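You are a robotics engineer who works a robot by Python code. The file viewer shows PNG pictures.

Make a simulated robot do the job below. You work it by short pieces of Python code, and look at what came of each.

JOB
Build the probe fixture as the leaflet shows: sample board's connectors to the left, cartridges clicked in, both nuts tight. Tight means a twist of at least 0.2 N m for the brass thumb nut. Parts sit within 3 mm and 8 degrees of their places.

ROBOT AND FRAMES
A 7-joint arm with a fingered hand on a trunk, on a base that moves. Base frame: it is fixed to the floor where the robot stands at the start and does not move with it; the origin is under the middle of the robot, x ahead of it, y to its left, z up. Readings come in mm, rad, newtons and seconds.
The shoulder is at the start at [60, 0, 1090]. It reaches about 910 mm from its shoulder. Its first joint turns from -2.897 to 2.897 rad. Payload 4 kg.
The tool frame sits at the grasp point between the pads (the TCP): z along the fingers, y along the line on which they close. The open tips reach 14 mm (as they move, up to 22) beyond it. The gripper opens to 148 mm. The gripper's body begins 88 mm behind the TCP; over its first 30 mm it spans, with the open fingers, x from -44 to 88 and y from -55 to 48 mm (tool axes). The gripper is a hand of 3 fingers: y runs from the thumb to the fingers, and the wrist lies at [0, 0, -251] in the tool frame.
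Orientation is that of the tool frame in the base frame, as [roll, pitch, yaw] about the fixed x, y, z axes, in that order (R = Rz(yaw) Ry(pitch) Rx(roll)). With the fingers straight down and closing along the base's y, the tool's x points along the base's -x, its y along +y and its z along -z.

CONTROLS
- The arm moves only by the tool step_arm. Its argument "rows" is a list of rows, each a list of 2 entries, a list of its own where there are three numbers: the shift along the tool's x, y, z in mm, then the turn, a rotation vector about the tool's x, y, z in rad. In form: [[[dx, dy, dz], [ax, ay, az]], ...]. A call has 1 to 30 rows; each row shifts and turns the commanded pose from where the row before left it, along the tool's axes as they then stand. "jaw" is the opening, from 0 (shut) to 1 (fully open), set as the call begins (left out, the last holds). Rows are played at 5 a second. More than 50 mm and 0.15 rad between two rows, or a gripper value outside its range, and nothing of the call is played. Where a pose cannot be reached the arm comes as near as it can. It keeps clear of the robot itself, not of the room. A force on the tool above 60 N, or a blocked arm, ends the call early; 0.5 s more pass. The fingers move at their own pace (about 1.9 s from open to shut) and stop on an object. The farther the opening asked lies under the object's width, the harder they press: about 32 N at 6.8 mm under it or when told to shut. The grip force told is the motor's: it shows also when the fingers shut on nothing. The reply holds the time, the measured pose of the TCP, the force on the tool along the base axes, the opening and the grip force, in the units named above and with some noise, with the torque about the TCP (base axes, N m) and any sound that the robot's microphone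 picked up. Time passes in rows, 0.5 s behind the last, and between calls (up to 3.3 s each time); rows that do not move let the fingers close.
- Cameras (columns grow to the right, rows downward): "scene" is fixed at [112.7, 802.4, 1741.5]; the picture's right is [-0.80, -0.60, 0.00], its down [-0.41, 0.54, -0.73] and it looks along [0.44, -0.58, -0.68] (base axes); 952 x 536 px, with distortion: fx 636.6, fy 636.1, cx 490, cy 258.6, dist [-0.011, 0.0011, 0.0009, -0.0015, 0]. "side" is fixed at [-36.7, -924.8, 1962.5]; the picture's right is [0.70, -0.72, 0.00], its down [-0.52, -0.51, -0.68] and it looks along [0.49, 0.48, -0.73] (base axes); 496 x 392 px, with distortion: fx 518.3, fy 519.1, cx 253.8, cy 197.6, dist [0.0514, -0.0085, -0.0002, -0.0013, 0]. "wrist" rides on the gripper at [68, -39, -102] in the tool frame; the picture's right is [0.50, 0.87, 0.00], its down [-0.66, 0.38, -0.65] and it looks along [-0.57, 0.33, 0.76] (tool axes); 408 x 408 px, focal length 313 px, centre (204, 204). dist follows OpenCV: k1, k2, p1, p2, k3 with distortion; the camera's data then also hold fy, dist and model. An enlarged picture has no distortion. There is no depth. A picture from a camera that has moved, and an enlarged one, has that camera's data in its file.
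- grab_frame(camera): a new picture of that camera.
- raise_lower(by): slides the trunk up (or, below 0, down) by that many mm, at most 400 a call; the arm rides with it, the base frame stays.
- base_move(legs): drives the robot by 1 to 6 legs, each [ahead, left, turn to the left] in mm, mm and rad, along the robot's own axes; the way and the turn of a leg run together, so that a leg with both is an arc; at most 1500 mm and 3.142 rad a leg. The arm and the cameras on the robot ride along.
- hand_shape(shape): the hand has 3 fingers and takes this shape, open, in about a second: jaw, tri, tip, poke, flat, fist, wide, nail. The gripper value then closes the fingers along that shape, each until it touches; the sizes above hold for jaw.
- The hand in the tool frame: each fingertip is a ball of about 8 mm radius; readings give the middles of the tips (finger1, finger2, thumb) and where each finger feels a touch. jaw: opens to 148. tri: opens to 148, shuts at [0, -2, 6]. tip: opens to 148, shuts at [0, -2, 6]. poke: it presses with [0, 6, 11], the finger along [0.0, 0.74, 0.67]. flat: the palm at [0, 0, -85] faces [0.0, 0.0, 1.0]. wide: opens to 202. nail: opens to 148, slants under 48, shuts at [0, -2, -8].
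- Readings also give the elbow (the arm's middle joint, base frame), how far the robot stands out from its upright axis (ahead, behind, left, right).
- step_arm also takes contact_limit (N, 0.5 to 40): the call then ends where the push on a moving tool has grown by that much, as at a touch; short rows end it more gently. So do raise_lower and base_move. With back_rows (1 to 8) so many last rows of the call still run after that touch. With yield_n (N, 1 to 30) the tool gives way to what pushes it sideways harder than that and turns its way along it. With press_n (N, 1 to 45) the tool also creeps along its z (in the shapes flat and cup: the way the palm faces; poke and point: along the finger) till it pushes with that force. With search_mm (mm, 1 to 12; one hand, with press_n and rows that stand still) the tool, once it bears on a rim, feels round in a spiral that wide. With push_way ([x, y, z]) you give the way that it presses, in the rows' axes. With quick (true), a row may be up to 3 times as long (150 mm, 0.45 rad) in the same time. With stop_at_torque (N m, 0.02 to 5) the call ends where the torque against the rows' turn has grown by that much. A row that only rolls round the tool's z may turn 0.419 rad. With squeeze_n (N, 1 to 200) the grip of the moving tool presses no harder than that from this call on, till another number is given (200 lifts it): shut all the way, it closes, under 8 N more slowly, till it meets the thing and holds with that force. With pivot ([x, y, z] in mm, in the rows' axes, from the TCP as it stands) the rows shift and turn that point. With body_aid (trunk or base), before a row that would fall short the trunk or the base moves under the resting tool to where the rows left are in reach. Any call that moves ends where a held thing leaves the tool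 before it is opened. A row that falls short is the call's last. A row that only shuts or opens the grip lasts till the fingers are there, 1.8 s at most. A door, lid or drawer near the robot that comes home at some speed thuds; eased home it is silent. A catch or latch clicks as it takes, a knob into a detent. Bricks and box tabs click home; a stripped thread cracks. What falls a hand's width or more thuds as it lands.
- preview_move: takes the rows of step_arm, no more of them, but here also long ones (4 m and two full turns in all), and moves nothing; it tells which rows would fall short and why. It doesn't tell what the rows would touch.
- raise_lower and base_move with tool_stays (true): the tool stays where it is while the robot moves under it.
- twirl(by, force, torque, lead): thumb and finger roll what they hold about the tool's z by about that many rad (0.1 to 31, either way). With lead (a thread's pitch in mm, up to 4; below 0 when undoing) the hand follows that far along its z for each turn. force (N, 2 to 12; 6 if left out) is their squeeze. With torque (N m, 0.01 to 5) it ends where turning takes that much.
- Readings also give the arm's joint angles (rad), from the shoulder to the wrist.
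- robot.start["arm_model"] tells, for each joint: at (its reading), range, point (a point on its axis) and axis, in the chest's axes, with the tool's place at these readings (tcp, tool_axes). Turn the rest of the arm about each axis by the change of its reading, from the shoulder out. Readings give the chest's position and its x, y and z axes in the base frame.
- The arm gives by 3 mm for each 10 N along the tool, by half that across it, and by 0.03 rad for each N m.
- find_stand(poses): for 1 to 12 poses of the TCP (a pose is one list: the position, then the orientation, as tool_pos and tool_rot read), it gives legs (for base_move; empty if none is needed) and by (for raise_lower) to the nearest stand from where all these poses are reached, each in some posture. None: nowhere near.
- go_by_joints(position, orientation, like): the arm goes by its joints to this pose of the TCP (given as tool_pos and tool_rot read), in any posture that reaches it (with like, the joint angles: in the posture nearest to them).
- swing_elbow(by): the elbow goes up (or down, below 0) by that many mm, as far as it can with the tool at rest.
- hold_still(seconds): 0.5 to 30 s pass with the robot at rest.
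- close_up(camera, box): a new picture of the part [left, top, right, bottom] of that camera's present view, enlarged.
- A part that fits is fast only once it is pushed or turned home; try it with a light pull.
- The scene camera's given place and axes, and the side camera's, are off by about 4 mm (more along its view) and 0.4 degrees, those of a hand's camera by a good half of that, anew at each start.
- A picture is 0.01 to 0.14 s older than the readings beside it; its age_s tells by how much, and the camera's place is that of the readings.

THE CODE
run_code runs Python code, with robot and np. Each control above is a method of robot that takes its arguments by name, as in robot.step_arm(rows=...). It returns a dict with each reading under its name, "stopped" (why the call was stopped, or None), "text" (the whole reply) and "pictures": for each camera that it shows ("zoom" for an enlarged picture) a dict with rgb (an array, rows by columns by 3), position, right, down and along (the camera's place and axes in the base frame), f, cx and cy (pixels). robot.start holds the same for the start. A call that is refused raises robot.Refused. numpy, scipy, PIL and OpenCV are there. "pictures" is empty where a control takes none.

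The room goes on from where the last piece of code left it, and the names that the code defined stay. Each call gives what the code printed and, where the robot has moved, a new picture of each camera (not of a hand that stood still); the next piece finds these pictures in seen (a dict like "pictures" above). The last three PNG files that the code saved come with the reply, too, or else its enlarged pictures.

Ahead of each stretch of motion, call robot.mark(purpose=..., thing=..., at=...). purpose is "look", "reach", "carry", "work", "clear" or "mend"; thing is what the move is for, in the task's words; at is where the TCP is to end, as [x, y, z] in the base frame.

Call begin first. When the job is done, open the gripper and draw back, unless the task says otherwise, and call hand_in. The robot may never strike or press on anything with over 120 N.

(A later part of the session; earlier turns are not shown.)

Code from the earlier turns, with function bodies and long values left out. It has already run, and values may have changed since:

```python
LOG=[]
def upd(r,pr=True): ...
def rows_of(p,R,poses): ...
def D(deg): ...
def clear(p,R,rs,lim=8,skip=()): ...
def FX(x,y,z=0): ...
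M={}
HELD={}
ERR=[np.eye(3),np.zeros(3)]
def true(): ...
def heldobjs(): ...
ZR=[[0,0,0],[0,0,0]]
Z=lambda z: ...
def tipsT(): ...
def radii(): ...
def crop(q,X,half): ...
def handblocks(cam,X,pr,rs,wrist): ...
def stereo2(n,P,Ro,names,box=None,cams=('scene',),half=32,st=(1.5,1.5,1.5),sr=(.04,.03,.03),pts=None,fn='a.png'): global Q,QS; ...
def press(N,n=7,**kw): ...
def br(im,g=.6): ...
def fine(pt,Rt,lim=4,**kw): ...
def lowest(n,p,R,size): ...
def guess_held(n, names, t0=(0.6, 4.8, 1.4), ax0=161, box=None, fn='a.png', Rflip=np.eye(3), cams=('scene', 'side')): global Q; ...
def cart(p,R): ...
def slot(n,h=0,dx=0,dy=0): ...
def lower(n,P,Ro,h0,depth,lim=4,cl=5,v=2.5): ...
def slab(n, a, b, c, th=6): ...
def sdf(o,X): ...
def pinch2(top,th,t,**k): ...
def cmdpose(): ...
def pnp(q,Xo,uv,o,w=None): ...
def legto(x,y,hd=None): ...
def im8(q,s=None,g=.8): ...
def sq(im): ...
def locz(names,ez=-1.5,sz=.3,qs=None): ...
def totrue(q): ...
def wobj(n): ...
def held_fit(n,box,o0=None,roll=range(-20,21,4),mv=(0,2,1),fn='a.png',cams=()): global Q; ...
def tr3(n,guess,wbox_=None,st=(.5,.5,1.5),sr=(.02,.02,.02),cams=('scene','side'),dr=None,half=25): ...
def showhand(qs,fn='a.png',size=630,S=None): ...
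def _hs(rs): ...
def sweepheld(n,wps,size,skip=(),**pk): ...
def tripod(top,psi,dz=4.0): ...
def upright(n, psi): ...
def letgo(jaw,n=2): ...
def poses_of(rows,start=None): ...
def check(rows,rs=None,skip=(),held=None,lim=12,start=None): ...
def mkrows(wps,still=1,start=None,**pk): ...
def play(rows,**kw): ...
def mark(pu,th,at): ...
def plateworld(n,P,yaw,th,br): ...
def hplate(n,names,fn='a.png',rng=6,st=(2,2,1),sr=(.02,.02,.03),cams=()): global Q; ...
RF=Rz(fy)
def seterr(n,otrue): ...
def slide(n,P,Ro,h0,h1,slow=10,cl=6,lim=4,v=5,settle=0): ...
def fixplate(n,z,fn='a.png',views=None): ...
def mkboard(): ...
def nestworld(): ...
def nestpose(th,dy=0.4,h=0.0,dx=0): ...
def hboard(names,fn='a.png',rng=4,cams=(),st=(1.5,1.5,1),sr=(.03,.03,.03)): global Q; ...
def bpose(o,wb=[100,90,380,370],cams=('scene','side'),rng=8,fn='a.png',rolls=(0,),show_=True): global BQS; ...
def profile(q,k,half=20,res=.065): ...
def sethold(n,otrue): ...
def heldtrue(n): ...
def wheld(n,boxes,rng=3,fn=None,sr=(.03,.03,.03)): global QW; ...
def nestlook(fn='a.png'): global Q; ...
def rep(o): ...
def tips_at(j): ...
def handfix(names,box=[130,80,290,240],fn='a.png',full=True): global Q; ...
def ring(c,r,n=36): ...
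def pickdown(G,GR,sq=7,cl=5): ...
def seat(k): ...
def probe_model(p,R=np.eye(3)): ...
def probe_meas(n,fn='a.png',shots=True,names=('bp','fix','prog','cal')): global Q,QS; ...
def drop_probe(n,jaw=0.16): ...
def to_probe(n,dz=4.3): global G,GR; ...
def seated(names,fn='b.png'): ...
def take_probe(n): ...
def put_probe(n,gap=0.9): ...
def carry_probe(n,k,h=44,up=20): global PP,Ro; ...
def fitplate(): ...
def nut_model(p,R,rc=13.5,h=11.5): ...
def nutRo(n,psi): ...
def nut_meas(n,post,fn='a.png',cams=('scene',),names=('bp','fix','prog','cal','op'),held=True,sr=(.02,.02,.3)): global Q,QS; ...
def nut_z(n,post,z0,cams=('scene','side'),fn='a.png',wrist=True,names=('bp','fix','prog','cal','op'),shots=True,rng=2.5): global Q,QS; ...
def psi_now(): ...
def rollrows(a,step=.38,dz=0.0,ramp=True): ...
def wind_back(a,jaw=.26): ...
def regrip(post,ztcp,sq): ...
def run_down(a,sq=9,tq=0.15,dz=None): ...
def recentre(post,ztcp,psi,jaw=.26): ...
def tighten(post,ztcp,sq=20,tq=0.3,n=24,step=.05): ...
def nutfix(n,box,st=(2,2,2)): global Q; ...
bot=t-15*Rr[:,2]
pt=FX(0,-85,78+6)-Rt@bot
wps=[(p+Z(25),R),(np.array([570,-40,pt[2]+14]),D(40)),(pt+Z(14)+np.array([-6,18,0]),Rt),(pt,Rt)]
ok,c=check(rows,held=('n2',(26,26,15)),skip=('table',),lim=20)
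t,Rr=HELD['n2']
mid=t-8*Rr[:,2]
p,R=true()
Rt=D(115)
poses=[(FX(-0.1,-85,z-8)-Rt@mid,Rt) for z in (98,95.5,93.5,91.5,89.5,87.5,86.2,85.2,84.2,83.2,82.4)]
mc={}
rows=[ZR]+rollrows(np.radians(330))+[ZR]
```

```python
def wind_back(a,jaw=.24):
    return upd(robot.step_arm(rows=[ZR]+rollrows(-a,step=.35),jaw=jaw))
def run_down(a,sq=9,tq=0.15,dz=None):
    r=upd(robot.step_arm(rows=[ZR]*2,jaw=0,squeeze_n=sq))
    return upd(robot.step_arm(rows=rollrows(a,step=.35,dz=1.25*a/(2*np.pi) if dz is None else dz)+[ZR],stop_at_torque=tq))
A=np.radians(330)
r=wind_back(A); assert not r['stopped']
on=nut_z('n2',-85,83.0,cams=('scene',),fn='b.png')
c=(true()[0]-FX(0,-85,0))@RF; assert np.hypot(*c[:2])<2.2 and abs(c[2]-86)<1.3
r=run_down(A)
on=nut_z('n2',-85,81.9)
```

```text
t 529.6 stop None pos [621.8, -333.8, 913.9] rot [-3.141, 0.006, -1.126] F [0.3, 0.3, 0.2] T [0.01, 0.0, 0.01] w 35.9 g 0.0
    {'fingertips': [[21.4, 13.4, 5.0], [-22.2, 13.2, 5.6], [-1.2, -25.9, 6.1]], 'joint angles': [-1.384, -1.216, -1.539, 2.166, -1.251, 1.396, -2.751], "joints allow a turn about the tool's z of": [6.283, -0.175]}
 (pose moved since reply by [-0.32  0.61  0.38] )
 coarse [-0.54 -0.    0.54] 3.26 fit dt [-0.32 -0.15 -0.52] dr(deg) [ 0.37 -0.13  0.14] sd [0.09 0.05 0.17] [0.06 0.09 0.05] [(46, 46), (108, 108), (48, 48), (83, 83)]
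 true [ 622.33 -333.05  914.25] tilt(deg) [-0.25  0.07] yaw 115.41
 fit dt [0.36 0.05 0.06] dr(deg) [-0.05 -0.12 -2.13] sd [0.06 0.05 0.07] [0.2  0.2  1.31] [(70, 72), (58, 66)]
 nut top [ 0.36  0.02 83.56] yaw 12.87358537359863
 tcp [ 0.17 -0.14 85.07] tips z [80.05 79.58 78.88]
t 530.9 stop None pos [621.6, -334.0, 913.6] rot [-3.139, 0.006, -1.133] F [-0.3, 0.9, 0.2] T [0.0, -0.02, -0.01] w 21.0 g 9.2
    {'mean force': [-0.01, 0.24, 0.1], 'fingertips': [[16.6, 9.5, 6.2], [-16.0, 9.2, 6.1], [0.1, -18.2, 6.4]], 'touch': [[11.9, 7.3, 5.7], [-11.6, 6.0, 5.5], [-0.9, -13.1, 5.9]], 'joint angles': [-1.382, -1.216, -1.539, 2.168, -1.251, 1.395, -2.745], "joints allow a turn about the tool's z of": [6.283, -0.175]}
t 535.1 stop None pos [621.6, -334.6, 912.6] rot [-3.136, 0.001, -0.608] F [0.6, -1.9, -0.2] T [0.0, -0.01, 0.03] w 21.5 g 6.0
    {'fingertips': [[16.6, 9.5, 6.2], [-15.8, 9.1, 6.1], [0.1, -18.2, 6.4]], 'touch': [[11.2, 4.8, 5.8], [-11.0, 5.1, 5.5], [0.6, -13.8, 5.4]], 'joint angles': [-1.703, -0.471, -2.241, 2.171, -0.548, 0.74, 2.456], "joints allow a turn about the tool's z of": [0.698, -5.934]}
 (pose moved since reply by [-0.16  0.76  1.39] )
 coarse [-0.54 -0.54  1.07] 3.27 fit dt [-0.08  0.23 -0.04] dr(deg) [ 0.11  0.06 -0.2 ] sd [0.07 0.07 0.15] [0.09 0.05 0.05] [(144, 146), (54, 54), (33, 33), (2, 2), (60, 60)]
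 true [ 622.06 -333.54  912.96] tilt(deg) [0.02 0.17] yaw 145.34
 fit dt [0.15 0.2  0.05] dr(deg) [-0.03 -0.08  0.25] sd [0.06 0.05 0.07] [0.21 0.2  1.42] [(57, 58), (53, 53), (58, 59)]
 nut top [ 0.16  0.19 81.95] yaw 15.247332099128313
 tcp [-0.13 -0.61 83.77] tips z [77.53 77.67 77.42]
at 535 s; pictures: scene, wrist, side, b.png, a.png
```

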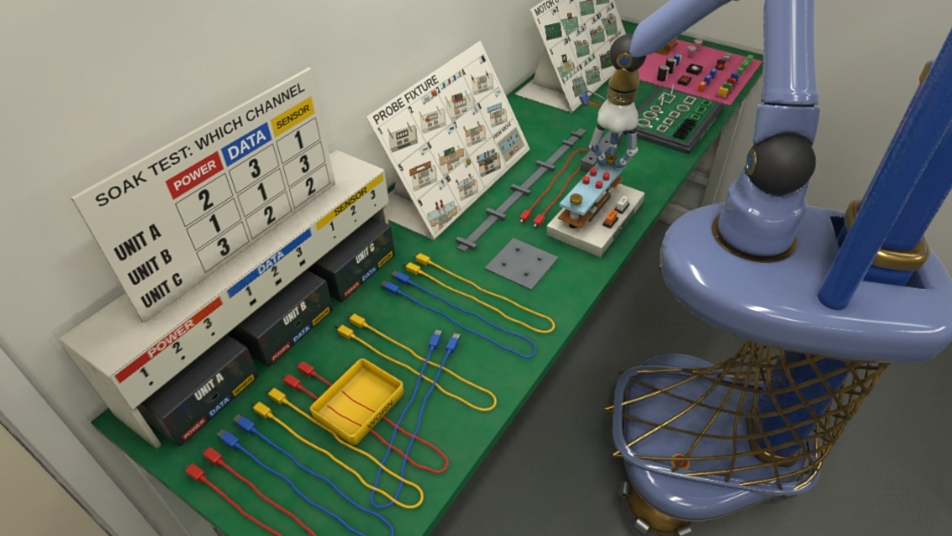

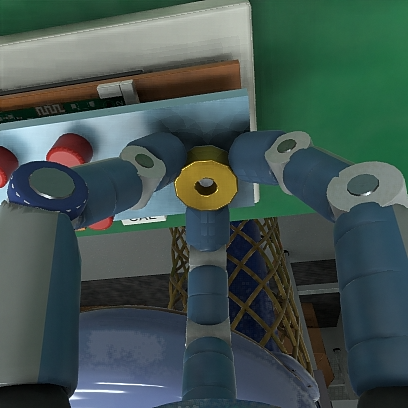

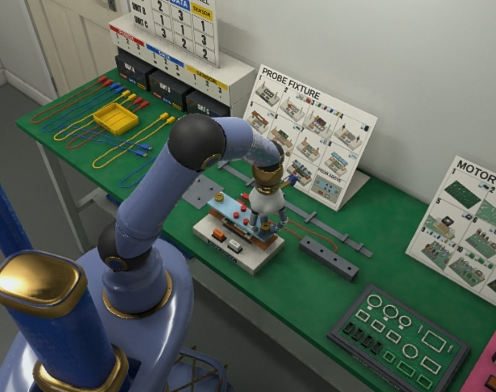

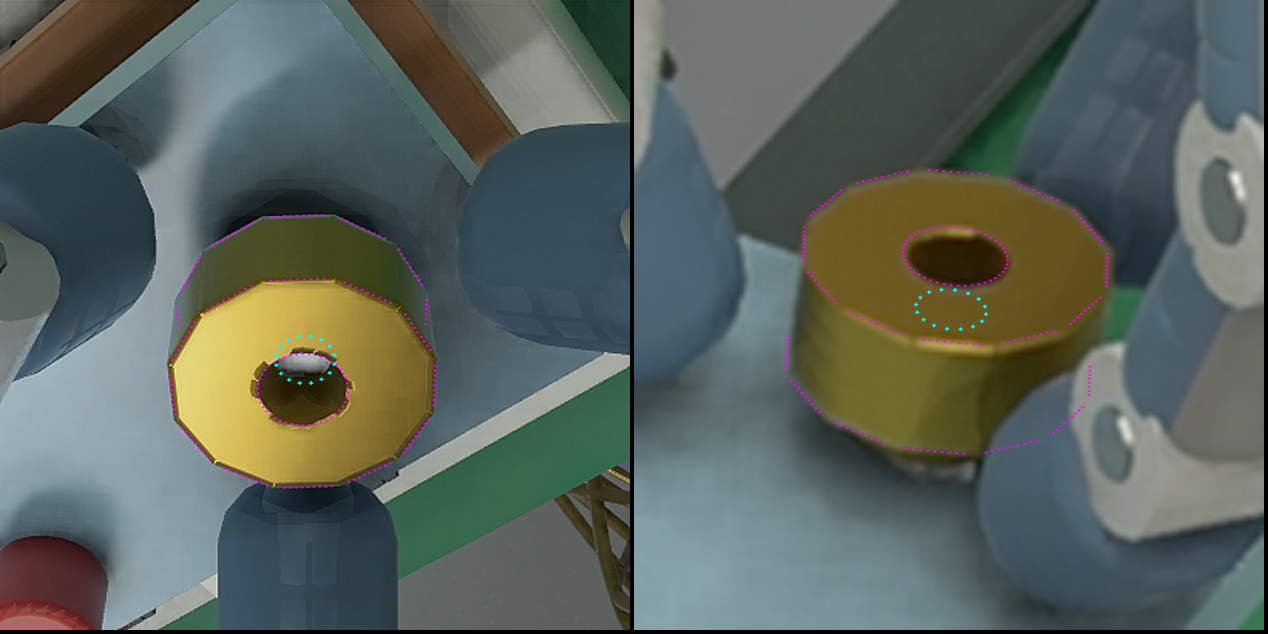

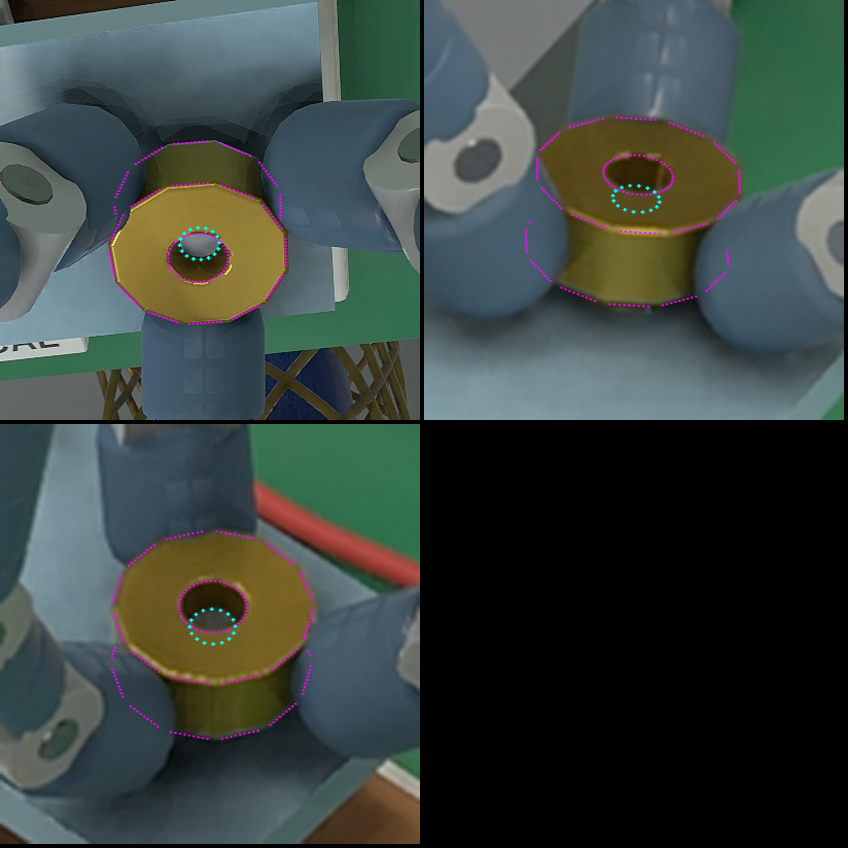

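```python
r=wind_back(A); assert not r['stopped']
on=nut_z('n2',-85,82.0,cams=('scene',),fn='b.png')
c=(true()[0]-FX(0,-85,0))@RF; assert np.hypot(*c[:2])<2.2 and abs(c[2]-84)<1.3
r=run_down(A,dz=0.7)
on=nut_z('n2',-85,80.8)
```

```text
t 540.2 stop None pos [621.1, -334.2, 912.2] rot [-3.141, 0.003, -1.129] F [0.1, 0.6, -0.3] T [0.01, 0.01, -0.01] w 34.2 g 0.0
    {'fingertips': [[21.7, 13.1, 5.5], [-21.8, 13.5, 5.8], [-0.1, -24.5, 5.8]], 'joint angles': [-1.384, -1.223, -1.538, 2.169, -1.26, 1.401, -2.742], "joints allow a turn about the tool's z of": [6.283, -0.175]}
 (pose moved since reply by [ 0.34  0.86 -0.09] )
 coarse [-0.54 -0.   -0.54] 3.46 fit dt [-0.   -0.28  0.4 ] dr(deg) [ 0.27 -0.18 -0.06] sd [0.08 0.05 0.16] [0.06 0.09 0.05] [(46, 46), (104, 104), (43, 48), (1, 1), (83, 83)]
 true [ 621.98 -333.06  912.24] tilt(deg) [-0.3  -0.05] yaw 115.4
 fit dt [-0.06  0.09 -0.17] dr(deg) [-0.07 -0.08  0.17] sd [0.06 0.05 0.07] [0.2  0.2  1.32] [(68, 72), (57, 66)]
 nut top [ 0.44  0.07 82.33] yaw 15.165442918089898
 tcp [-0.18 -0.13 83.06] tips z [77.59 77.36 77.14]
t 541.6 stop None pos [621.1, -333.2, 912.0] rot [3.14, 0.005, -1.133] F [1.8, 0.6, 0.1] T [0.0, -0.03, -0.01] w 22.2 g 9.3
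    {'mean force': [0.85, 0.26, 0.32], 'fingertips': [[16.8, 8.9, 4.5], [-15.3, 8.6, 5.8], [0.5, -19.0, 6.1]], 'touch': [[11.4, 7.5, 5.0], [-10.9, 6.1, 6.3], [-0.6, -14.4, 6.2]], 'joint angles': [-1.386, -1.223, -1.539, 2.169, -1.26, 1.4, -2.737], "joints allow a turn about the tool's z of": [6.283, -0.175]}
t 545.6 stop None pos [621.6, -333.5, 911.6] rot [-3.132, -0.002, -0.613] F [1.1, 1.0, 0.4] T [0.01, -0.04, 0.02] w 21.3 g 8.7
    {'fingertips': [[16.8, 8.9, 4.5], [-16.2, 8.2, 6.3], [0.5, -19.0, 6.1]], 'touch': [[10.7, 7.9, 5.0], [-11.9, 5.8, 5.9], [-1.0, -13.8, 6.1]], 'joint angles': [-1.724, -0.461, -2.272, 2.175, -0.527, 0.721, 2.443], "joints allow a turn about the tool's z of": [0.698, -5.934]}
 (pose moved since reply by [ 0.73 -0.76  0.41] )
 coarse [-0.   -1.07 -0.  ] 2.54 fit dt [-0.34  0.04  0.49] dr(deg) [ 0.14 -0.1  -0.96] sd [0.07 0.07 0.15] [0.09 0.05 0.05] [(142, 145), (51, 52), (33, 34), (3, 3), (62, 63)]
 true [ 622.65 -333.22  911.52] tilt(deg) [0.22 0.29] yaw 145.79
 fit dt [0.21 0.14 0.02] dr(deg) [ 0.04 -0.09  1.99] sd [0.06 0.05 0.07] [0.21 0.2  1.41] [(56, 59), (51, 52), (59, 59)]
 nut top [ 0.22  0.12 80.82] yaw 16.989842485880615
 tcp [ 0.48 -0.34 82.34] tips z [77.79 75.98 76.36]
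at 546 s; pictures: scene, wrist, side, b.png, a.png
```

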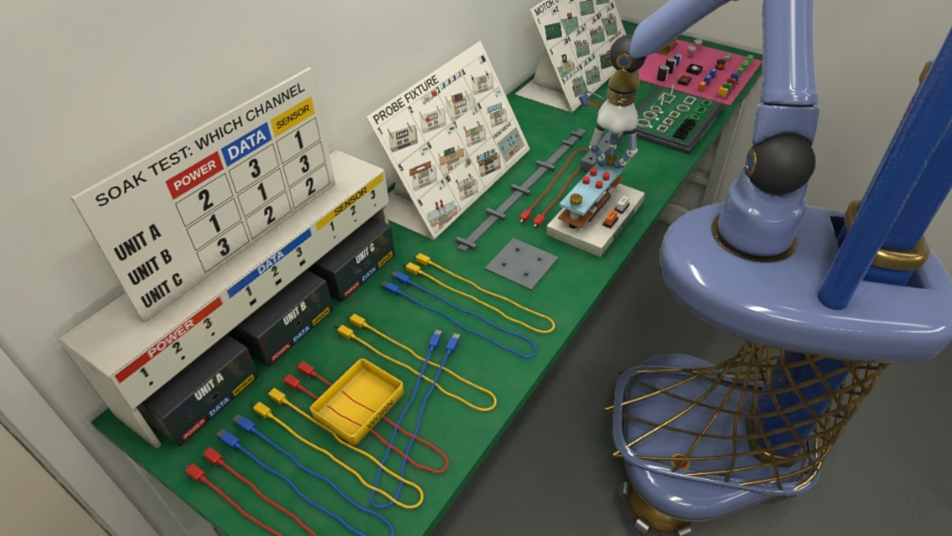

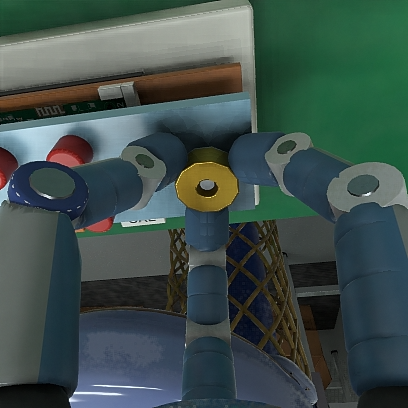

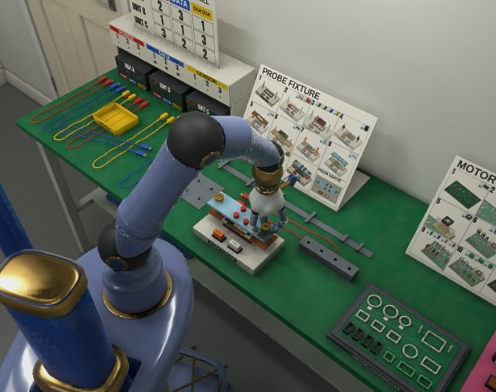

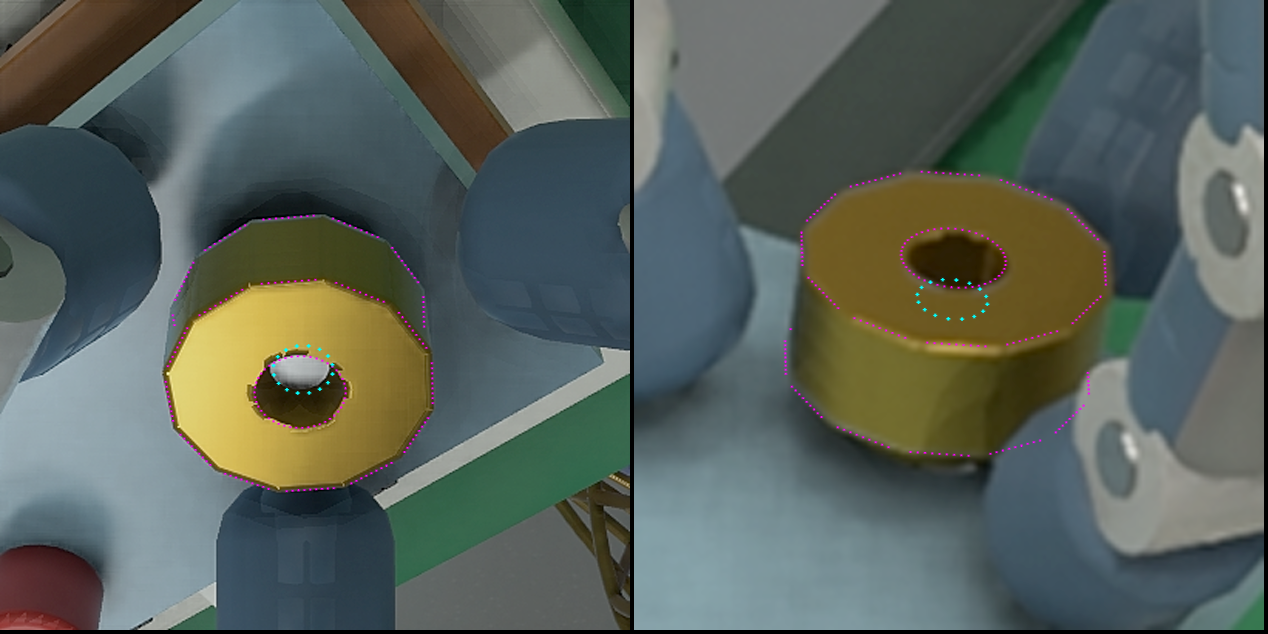

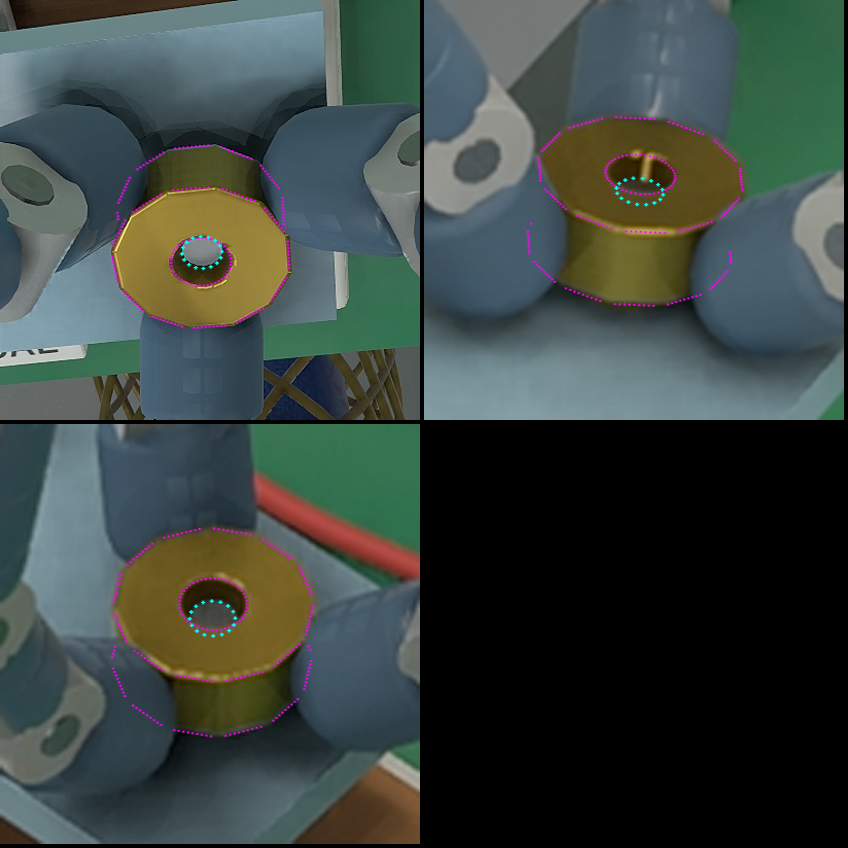

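```python
r=upd(robot.step_arm(rows=[ZR]+rollrows(-A,step=.35,dz=-0.7),jaw=.24)); assert not r['stopped']
on=nut_z('n2',-85,80.8,cams=('scene',),fn='b.png')
c=(true()[0]-FX(0,-85,0))@RF; assert np.hypot(*c[:2])<2.2 and 81.6<c[2]<84
r=run_down(A,dz=max(0,min(.8,c[2]-82.3)))
on=nut_z('n2',-85,79.7)
```

```text
t 550.7 stop None pos [621.0, -335.5, 912.9] rot [-3.138, 0.002, -1.126] F [0.3, 0.8, -0.7] T [-0.01, -0.01, -0.01] w 36.0 g 0.0
    {'fingertips': [[21.6, 13.0, 6.0], [-22.3, 13.4, 5.3], [0.7, -25.3, 6.2]], 'joint angles': [-1.379, -1.208, -1.545, 2.171, -1.251, 1.384, -2.752], "joints allow a turn about the tool's z of": [6.283, -0.175]}
 (pose moved since reply by [-0.37  0.52  0.68] )
 coarse [-1.61 -1.07 -0.54] 3.08 fit dt [ 0.03 -0.43  0.78] dr(deg) [ 0.28 -0.31 -0.17] sd [0.08 0.05 0.16] [0.06 0.08 0.05] [(40, 42), (103, 103), (50, 53), (2, 2), (85, 85)]
 true [ 622.2  -333.48  913.32] tilt(deg) [-0.25 -0.09] yaw 115.67
 fit dt [-0.14  0.03  0.01] dr(deg) [-0.06 -0.12 -1.57] sd [0.06 0.05 0.07] [0.2 0.2 1.3] [(72, 73), (60, 67)]
 nut top [ 0.36  0.01 81.31] yaw 18.428906196409613
 tcp [ 0.01 -0.56 84.13] tips z [78.18 78.9  77.82]
Traceback (most recent call last):
  File "code243", line 3, in <module>
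    c=(true()[0]-FX(0,-85,0))@RF; assert np.hypot(*c[:2])<2.2 and 81.6<c[2]<84
                                         ^^^^^^^^^^^^^^^^^^^^^^^^^^^^^^^^^^^^^
AssertionError
at 551 s; pictures: scene, wrist, side, b.png
```

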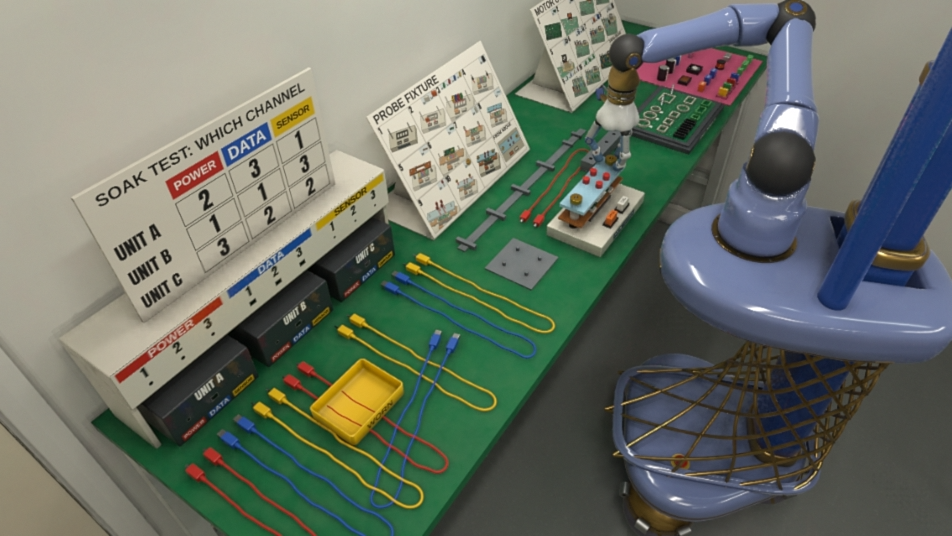

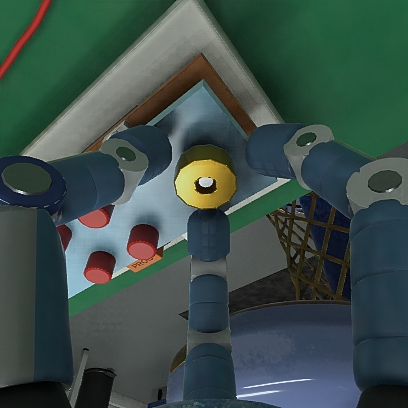

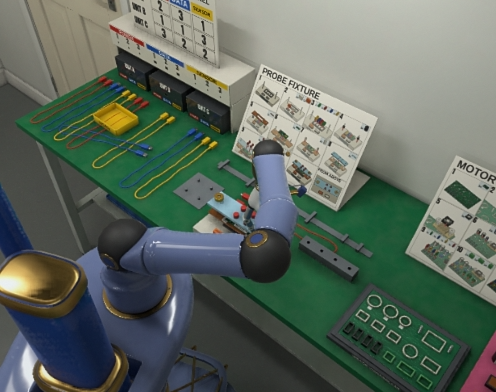

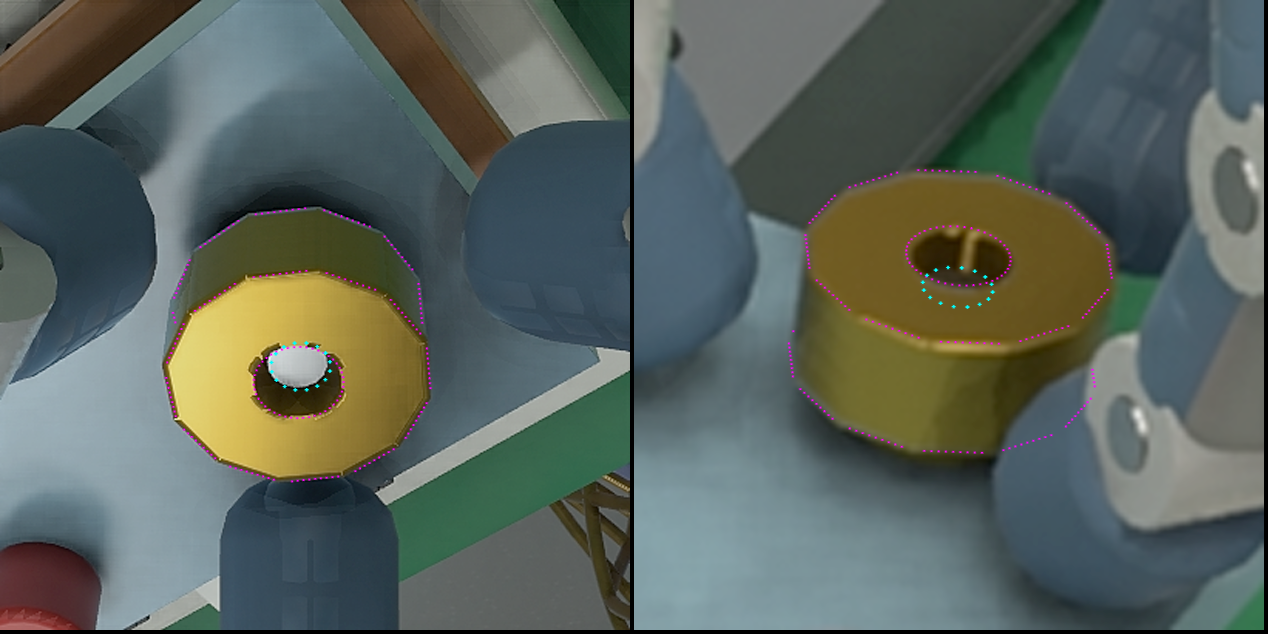

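```python
r=run_down(A,dz=1.15)
on=nut_z('n2',-85,79.7)
```

```text
t 551.9 stop None pos [620.8, -335.0, 912.6] rot [-3.138, 0.004, -1.132] F [-0.6, 1.6, 0.4] T [0.01, -0.03, 0.04] w 23.6 g 6.3
    {'mean force': [-0.28, 0.26, 0.22], 'fingertips': [[14.1, 8.1, 5.8], [-16.7, 9.3, 6.3], [0.4, -20.0, 5.9]], 'touch': [[10.1, 5.8, 6.0], [-11.0, 6.5, 5.4], [1.9, -14.5, 5.1]], 'joint angles': [-1.381, -1.206, -1.546, 2.171, -1.251, 1.384, -2.747], "joints allow a turn about the tool's z of": [6.283, -0.175]}
t 556.1 stop None pos [620.9, -334.0, 910.8] rot [-3.14, 0.001, -0.609] F [-0.5, 0.1, 1.8] T [-0.03, 0.01, 0.04] w 21.8 g 6.8
    {'fingertips': [[15.6, 8.6, 5.8], [-16.7, 9.3, 6.3], [0.1, -19.6, 6.6]], 'touch': [[10.5, 5.6, 6.7], [-10.3, 7.0, 5.4], [2.0, -13.6, 5.9]], 'joint angles': [-1.721, -0.466, -2.26, 2.173, -0.541, 0.735, 2.452], "joints allow a turn about the tool's z of": [0.698, -5.934]}
 (pose moved since reply by [1.61 0.44 1.93] )
 coarse [ 0.54 -0.54  1.07] 3.47 fit dt [-0.01  0.11  0.17] dr(deg) [ 0.12 -0.13 -0.2 ] sd [0.06 0.07 0.14] [0.09 0.05 0.05] [(143, 143), (51, 51), (33, 33), (2, 2), (60, 60)]
 true [ 621.98 -333.14  911.49] tilt(deg) [-0.07 -0.04] yaw 145.38
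 fit dt [ 0.05 -0.02  0.04] dr(deg) [ 0.04 -0.05  0.3 ] sd [0.05 0.05 0.07] [0.21 0.19 1.45] [(57, 58), (55, 55), (56, 57)]
 nut top [ 0.05 -0.03 79.74] yaw 20.29714407224052
 tcp [-0.18 -0.21 82.3 ] tips z [76.5  76.02 75.68]
at 556 s; pictures: scene, wrist, side, a.png
```

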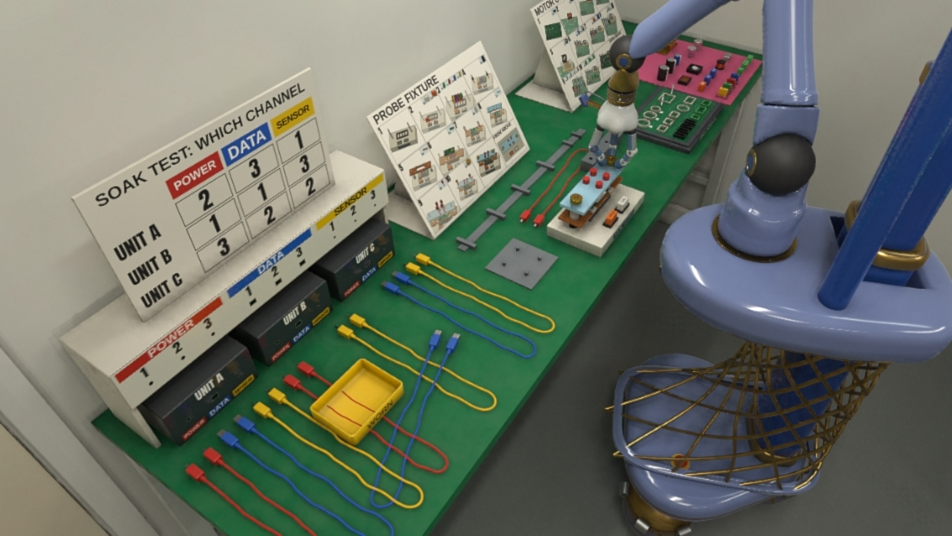

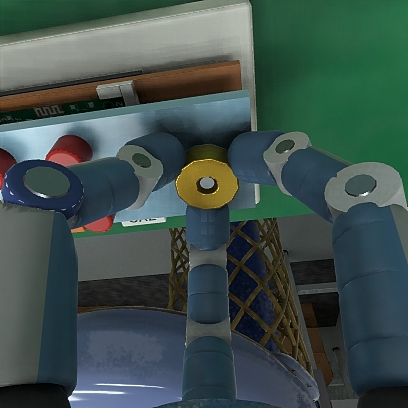

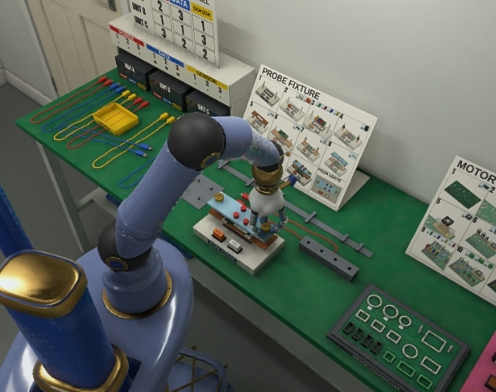

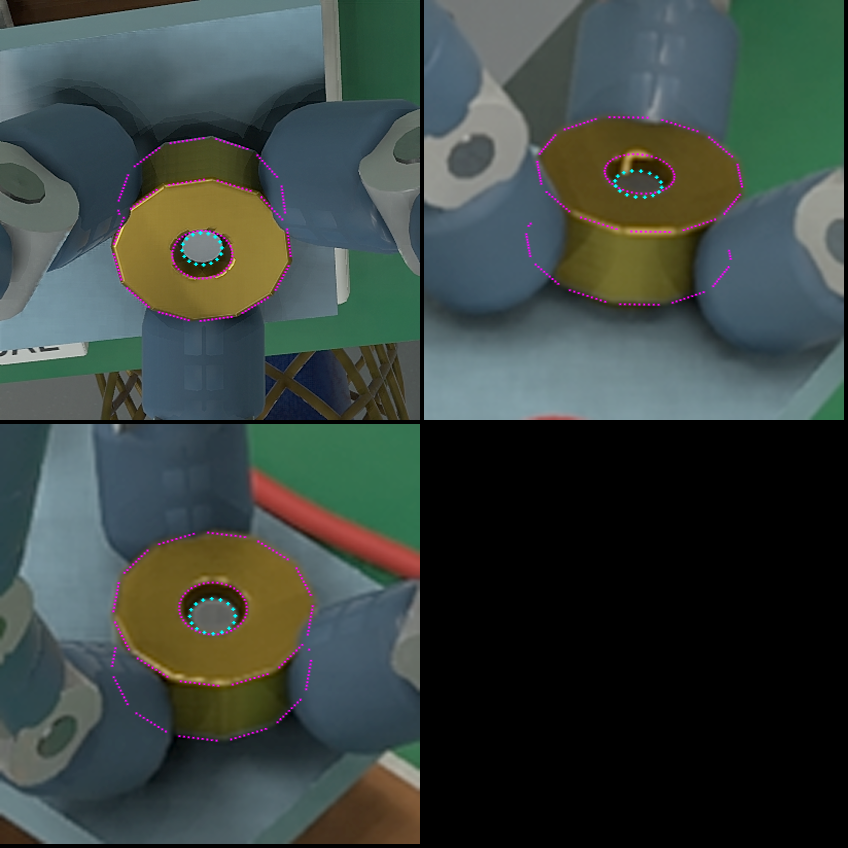

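```python
r=upd(robot.step_arm(rows=[ZR]+rollrows(-np.radians(280),step=.35,dz=-0.1),jaw=.24)); assert not r['stopped']
on=nut_z('n2',-85,79.7,cams=('scene',),fn='b.png')
p,R=true(); c=(p-FX(0,-85,0))@RF; assert np.hypot(*c[:2])<2.5
zt=82.3+(on.p-FX(0,-85,79.74))[2]
r=upd(robot.step_arm(rows=rows_of(p,R,[(FX(0.1,-85,zt),R)])+[ZR]*2,jaw=0,squeeze_n=20))
r=upd(robot.step_arm(rows=[[[0,0,0.01],[0,0,.15]]]*30,stop_at_torque=0.15))
on=nut_z('n2',-85,79.2)
```

```text
t 560.6 stop None pos [621.4, -334.6, 910.3] rot [3.141, 0.004, -1.996] F [-0.6, 0.5, 0.3] T [0.02, -0.02, -0.02] w 35.4 g 0.0
    {'fingertips': [[22.5, 12.0, 5.9], [-22.0, 13.0, 6.2], [-0.1, -26.4, 5.8]], 'joint angles': [-1.384, -1.178, -1.569, 2.171, -1.239, 1.351, -1.887], "joints allow a turn about the tool's z of": [5.585, -1.047]}
 (pose moved since reply by [ 0.31  1.41 -0.64] )
 coarse [-1.07  1.07 -2.14] 3.2 fit dt [ 0.03 -0.22  0.39] dr(deg) [ 0.06 -0.25  0.26] sd [0.06 0.06 0.14] [0.04 0.05 0.03] [(72, 74), (117, 117), (38, 38), (209, 226), (177, 177)]
 true [ 622.75 -334.05  911.41] tilt(deg) [-0.23  0.2 ] yaw 65.33
 fit dt [ 0.15  0.33 -0.02] dr(deg) [-0.16 -0.06 -0.52] sd [0.05 0.07 0.09] [0.2  0.21 1.49] [(68, 72), (34, 45)]
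 nut top [ 0.67  0.29 80.18] yaw 19.48404918311262
 tcp [ 0.53 -1.17 82.22] tips z [76.35 76.12 76.28]
t 561.6 stop None pos [621.4, -332.5, 911.7] rot [-3.141, 0.004, -2.002] F [0.7, 0.5, 0.4] T [0.0, 0.01, 0.05] w 21.2 g 19.6
    {'mean force': [0.25, -0.26, 0.32], 'fingertips': [[15.5, 8.7, 5.4], [-16.1, 9.4, 5.8], [-0.2, -18.8, 6.1]], 'touch': [[10.5, 5.2, 5.6], [-11.8, 4.8, 6.4], [1.7, -14.1, 5.7]], 'joint angles': [-1.384, -1.175, -1.566, 2.175, -1.237, 1.351, -1.88], "joints allow a turn about the tool's z of": [5.585, -1.047]}
t 567.2 stop stopped in row 24: the torque grew by the amount asked; the commanded pose is now the measured one pos [620.4, -334.6, 910.6] rot [3.141, -0.002, 0.775] F [0.2, -2.0, -0.6] T [0.01, -0.02, 0.1] w 21.0 g 19.9
    {'fingertips': [[18.0, 6.5, 6.0], [-15.6, 5.1, 4.0], [-0.2, -17.5, 6.4]], 'touch': [[13.2, 3.6, 6.1], [-9.7, 4.3, 3.8], [0.3, -12.7, 6.3]], 'joint angles': [-1.557, -0.59, -2.039, 2.173, -0.74, 0.822, 1.241], "joints allow a turn about the tool's z of": [2.094, -4.712], 'stopped in row 24': 'the torque grew by the amount asked; the commanded pose is now the measured one'}
 (pose moved since reply by [0.89 0.17 1.02] )
 coarse [-0. -0. -0.] 3.83 fit dt [-0.05  0.16  0.55] dr(deg) [-0.05 -0.09 -0.01] sd [0.08 0.24 0.2 ] [0.15 0.09 0.08] [(120, 121), (26, 26), (4, 4), (18, 18)]
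 true [ 621.34 -334.58  911.07] tilt(deg) [-0.02  0.09] yaw -135.7
 fit dt [-0.15  0.14  0.14] dr(deg) [ 0.06 -0.05 -0.38] sd [0.06 0.08 0.11] [0.2  0.22 1.73] [(50, 53), (30, 35), (38, 45)]
 nut top [ 0.33 -0.38 79.34] yaw 9.614999532994084
 tcp [-0.92 -1.61 81.88] tips z [75.89 77.86 75.51]
at 567 s; pictures: scene, wrist, side, b.png, a.png
```

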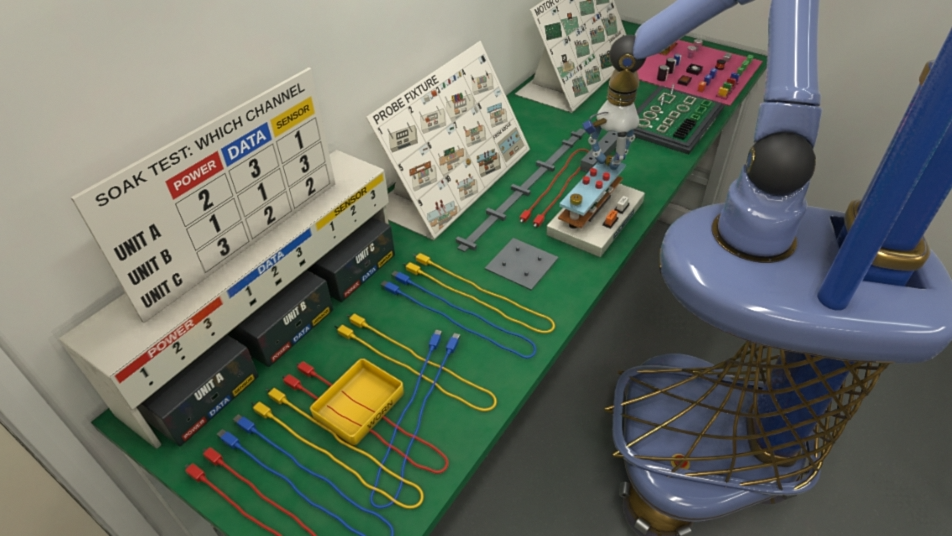

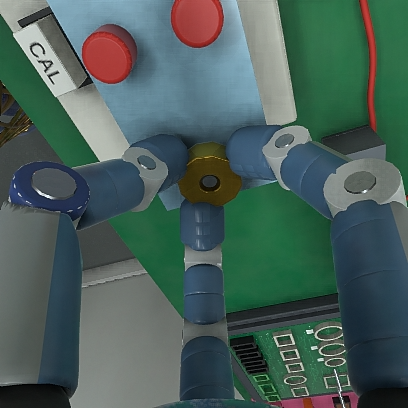

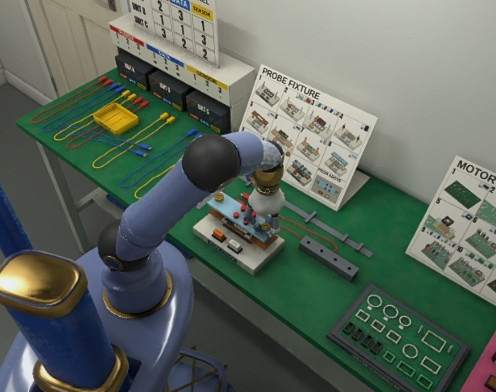

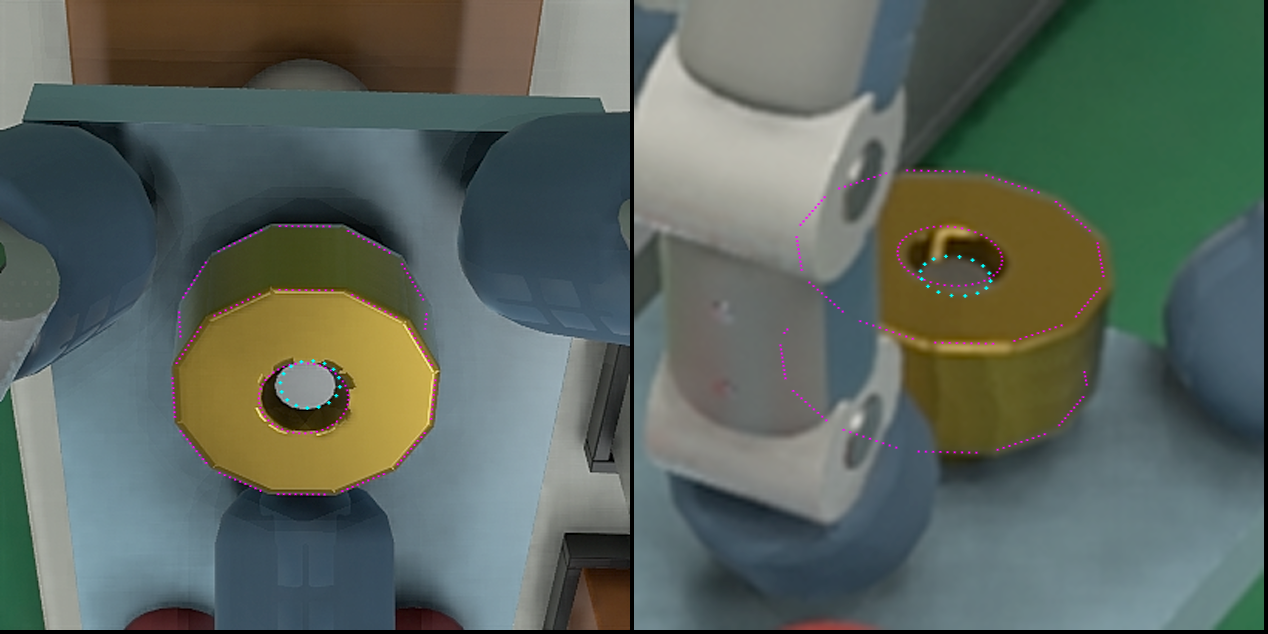

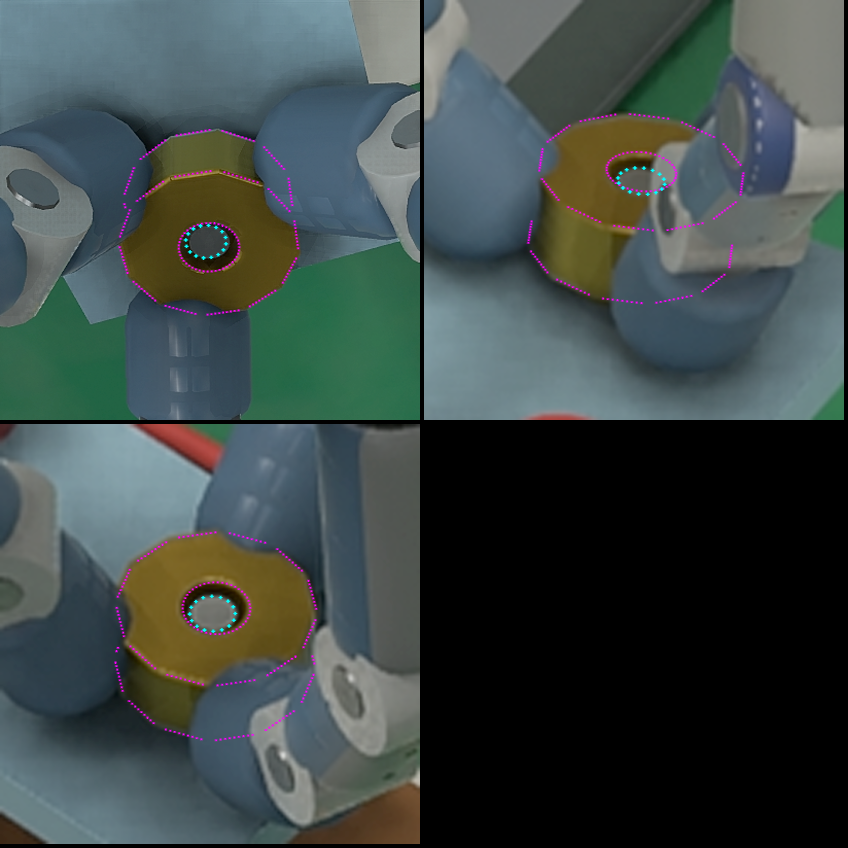

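```python
p,R=true(); d=R.T@(RF@np.array([.8,1.2,.2]))
rows=[[list(map(float,d)),[0,0,.03]]]+[[[0,0,0],[0,0,.04]]]*16
r=upd(robot.step_arm(rows=rows,stop_at_torque=0.21))
on=nut_z('n2',-85,79.2)
```

```text
t 573.1 stop None pos [622.3, -332.9, 911.1] rot [-3.141, 0.002, 0.11] F [4.9, 4.4, 0.4] T [-0.05, 0.04, 0.33] w 21.1 g 20.0
    {'fingertips': [[15.9, 5.4, 4.8], [-15.5, 10.7, 6.1], [-0.2, -16.8, 5.3]], 'touch': [[11.5, 4.7, 4.9], [-10.8, 7.4, 5.3], [0.0, -11.0, 5.7]], 'joint angles': [-1.669, -0.506, -2.183, 2.168, -0.607, 0.764, 1.796], "joints allow a turn about the tool's z of": [1.396, -5.236]}
 (pose moved since reply by [ 0.97  1.76 -0.75] )
 coarse [0.54 0.54 0.54] 3.37 fit dt [0.11 0.06 0.32] dr(deg) [ 0.2   0.12 -0.16] sd [0.09 0.19 0.22] [0.16 0.08 0.08] [(71, 72), (37, 42), (2, 2), (25, 30)]
 true [ 622.63 -331.73  909.49] tilt(deg) [-0.06 -0.26] yaw -173.53
 fit dt [-0.22 -0.22 -0.15] dr(deg) [-0.01 -0.12 -0.62] sd [0.08 0.08 0.13] [0.21 0.21 1.68] [(47, 51), (29, 34), (14, 16)]
 nut top [ 0.26 -0.24 78.55] yaw 24.38433571344113
 tcp [ 0.55  1.15 80.31] tips z [75.51 74.28 74.93]
at 573 s; pictures: scene, wrist, side, a.png
```

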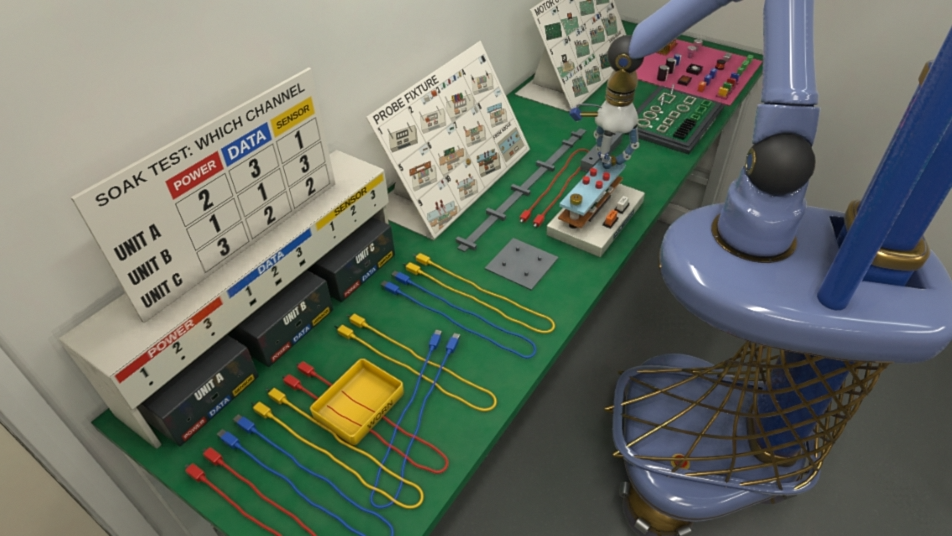

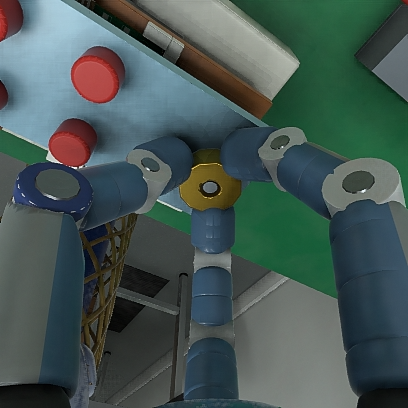

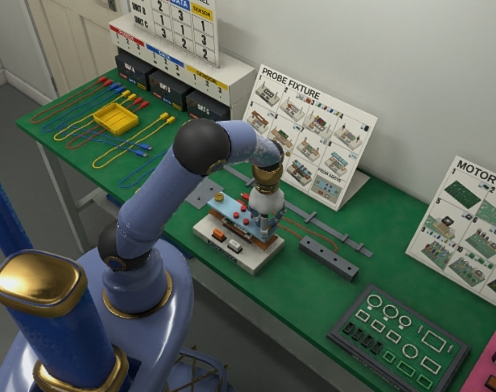

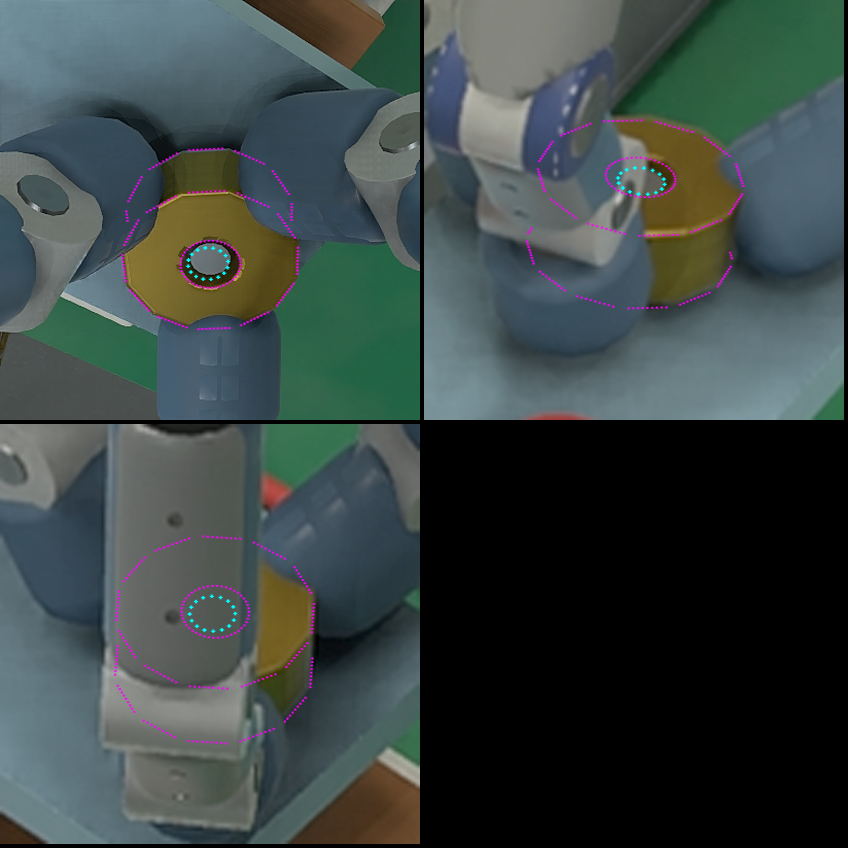

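```python
r=upd(robot.hold_still(seconds=0.5))
print([ (L['time'],L['ft_torque'][2]) for L in LOG[-14:]])
```

```text
t 573.6 stop None pos [622.3, -333.0, 911.2] rot [-3.141, 0.002, 0.112] F [4.7, 2.7, 0.1] T [0.01, 0.09, 0.34] w 21.1 g 19.9
    {'mean force': [4.57, 3.69, -0.12], 'fingertips': [[15.9, 5.4, 4.8], [-15.5, 10.7, 6.1], [-0.2, -16.8, 5.3]], 'touch': [[11.1, 5.4, 5.3], [-12.3, 8.2, 4.7], [0.8, -11.4, 5.1]], 'joint angles': [-1.669, -0.506, -2.183, 2.168, -0.607, 0.764, 1.796]}
[(529.6, 0.01), (530.9, -0.01), (535.1, 0.03), (540.2, -0.01), (541.6, -0.01), (545.6, 0.02), (550.7, -0.01), (551.9, 0.04), (556.1, 0.04), (560.6, -0.02), (561.6, 0.05), (567.2, 0.1), (573.1, 0.33), (573.6, 0.34)]
at 574 s; pictures: scene, wrist, side
```

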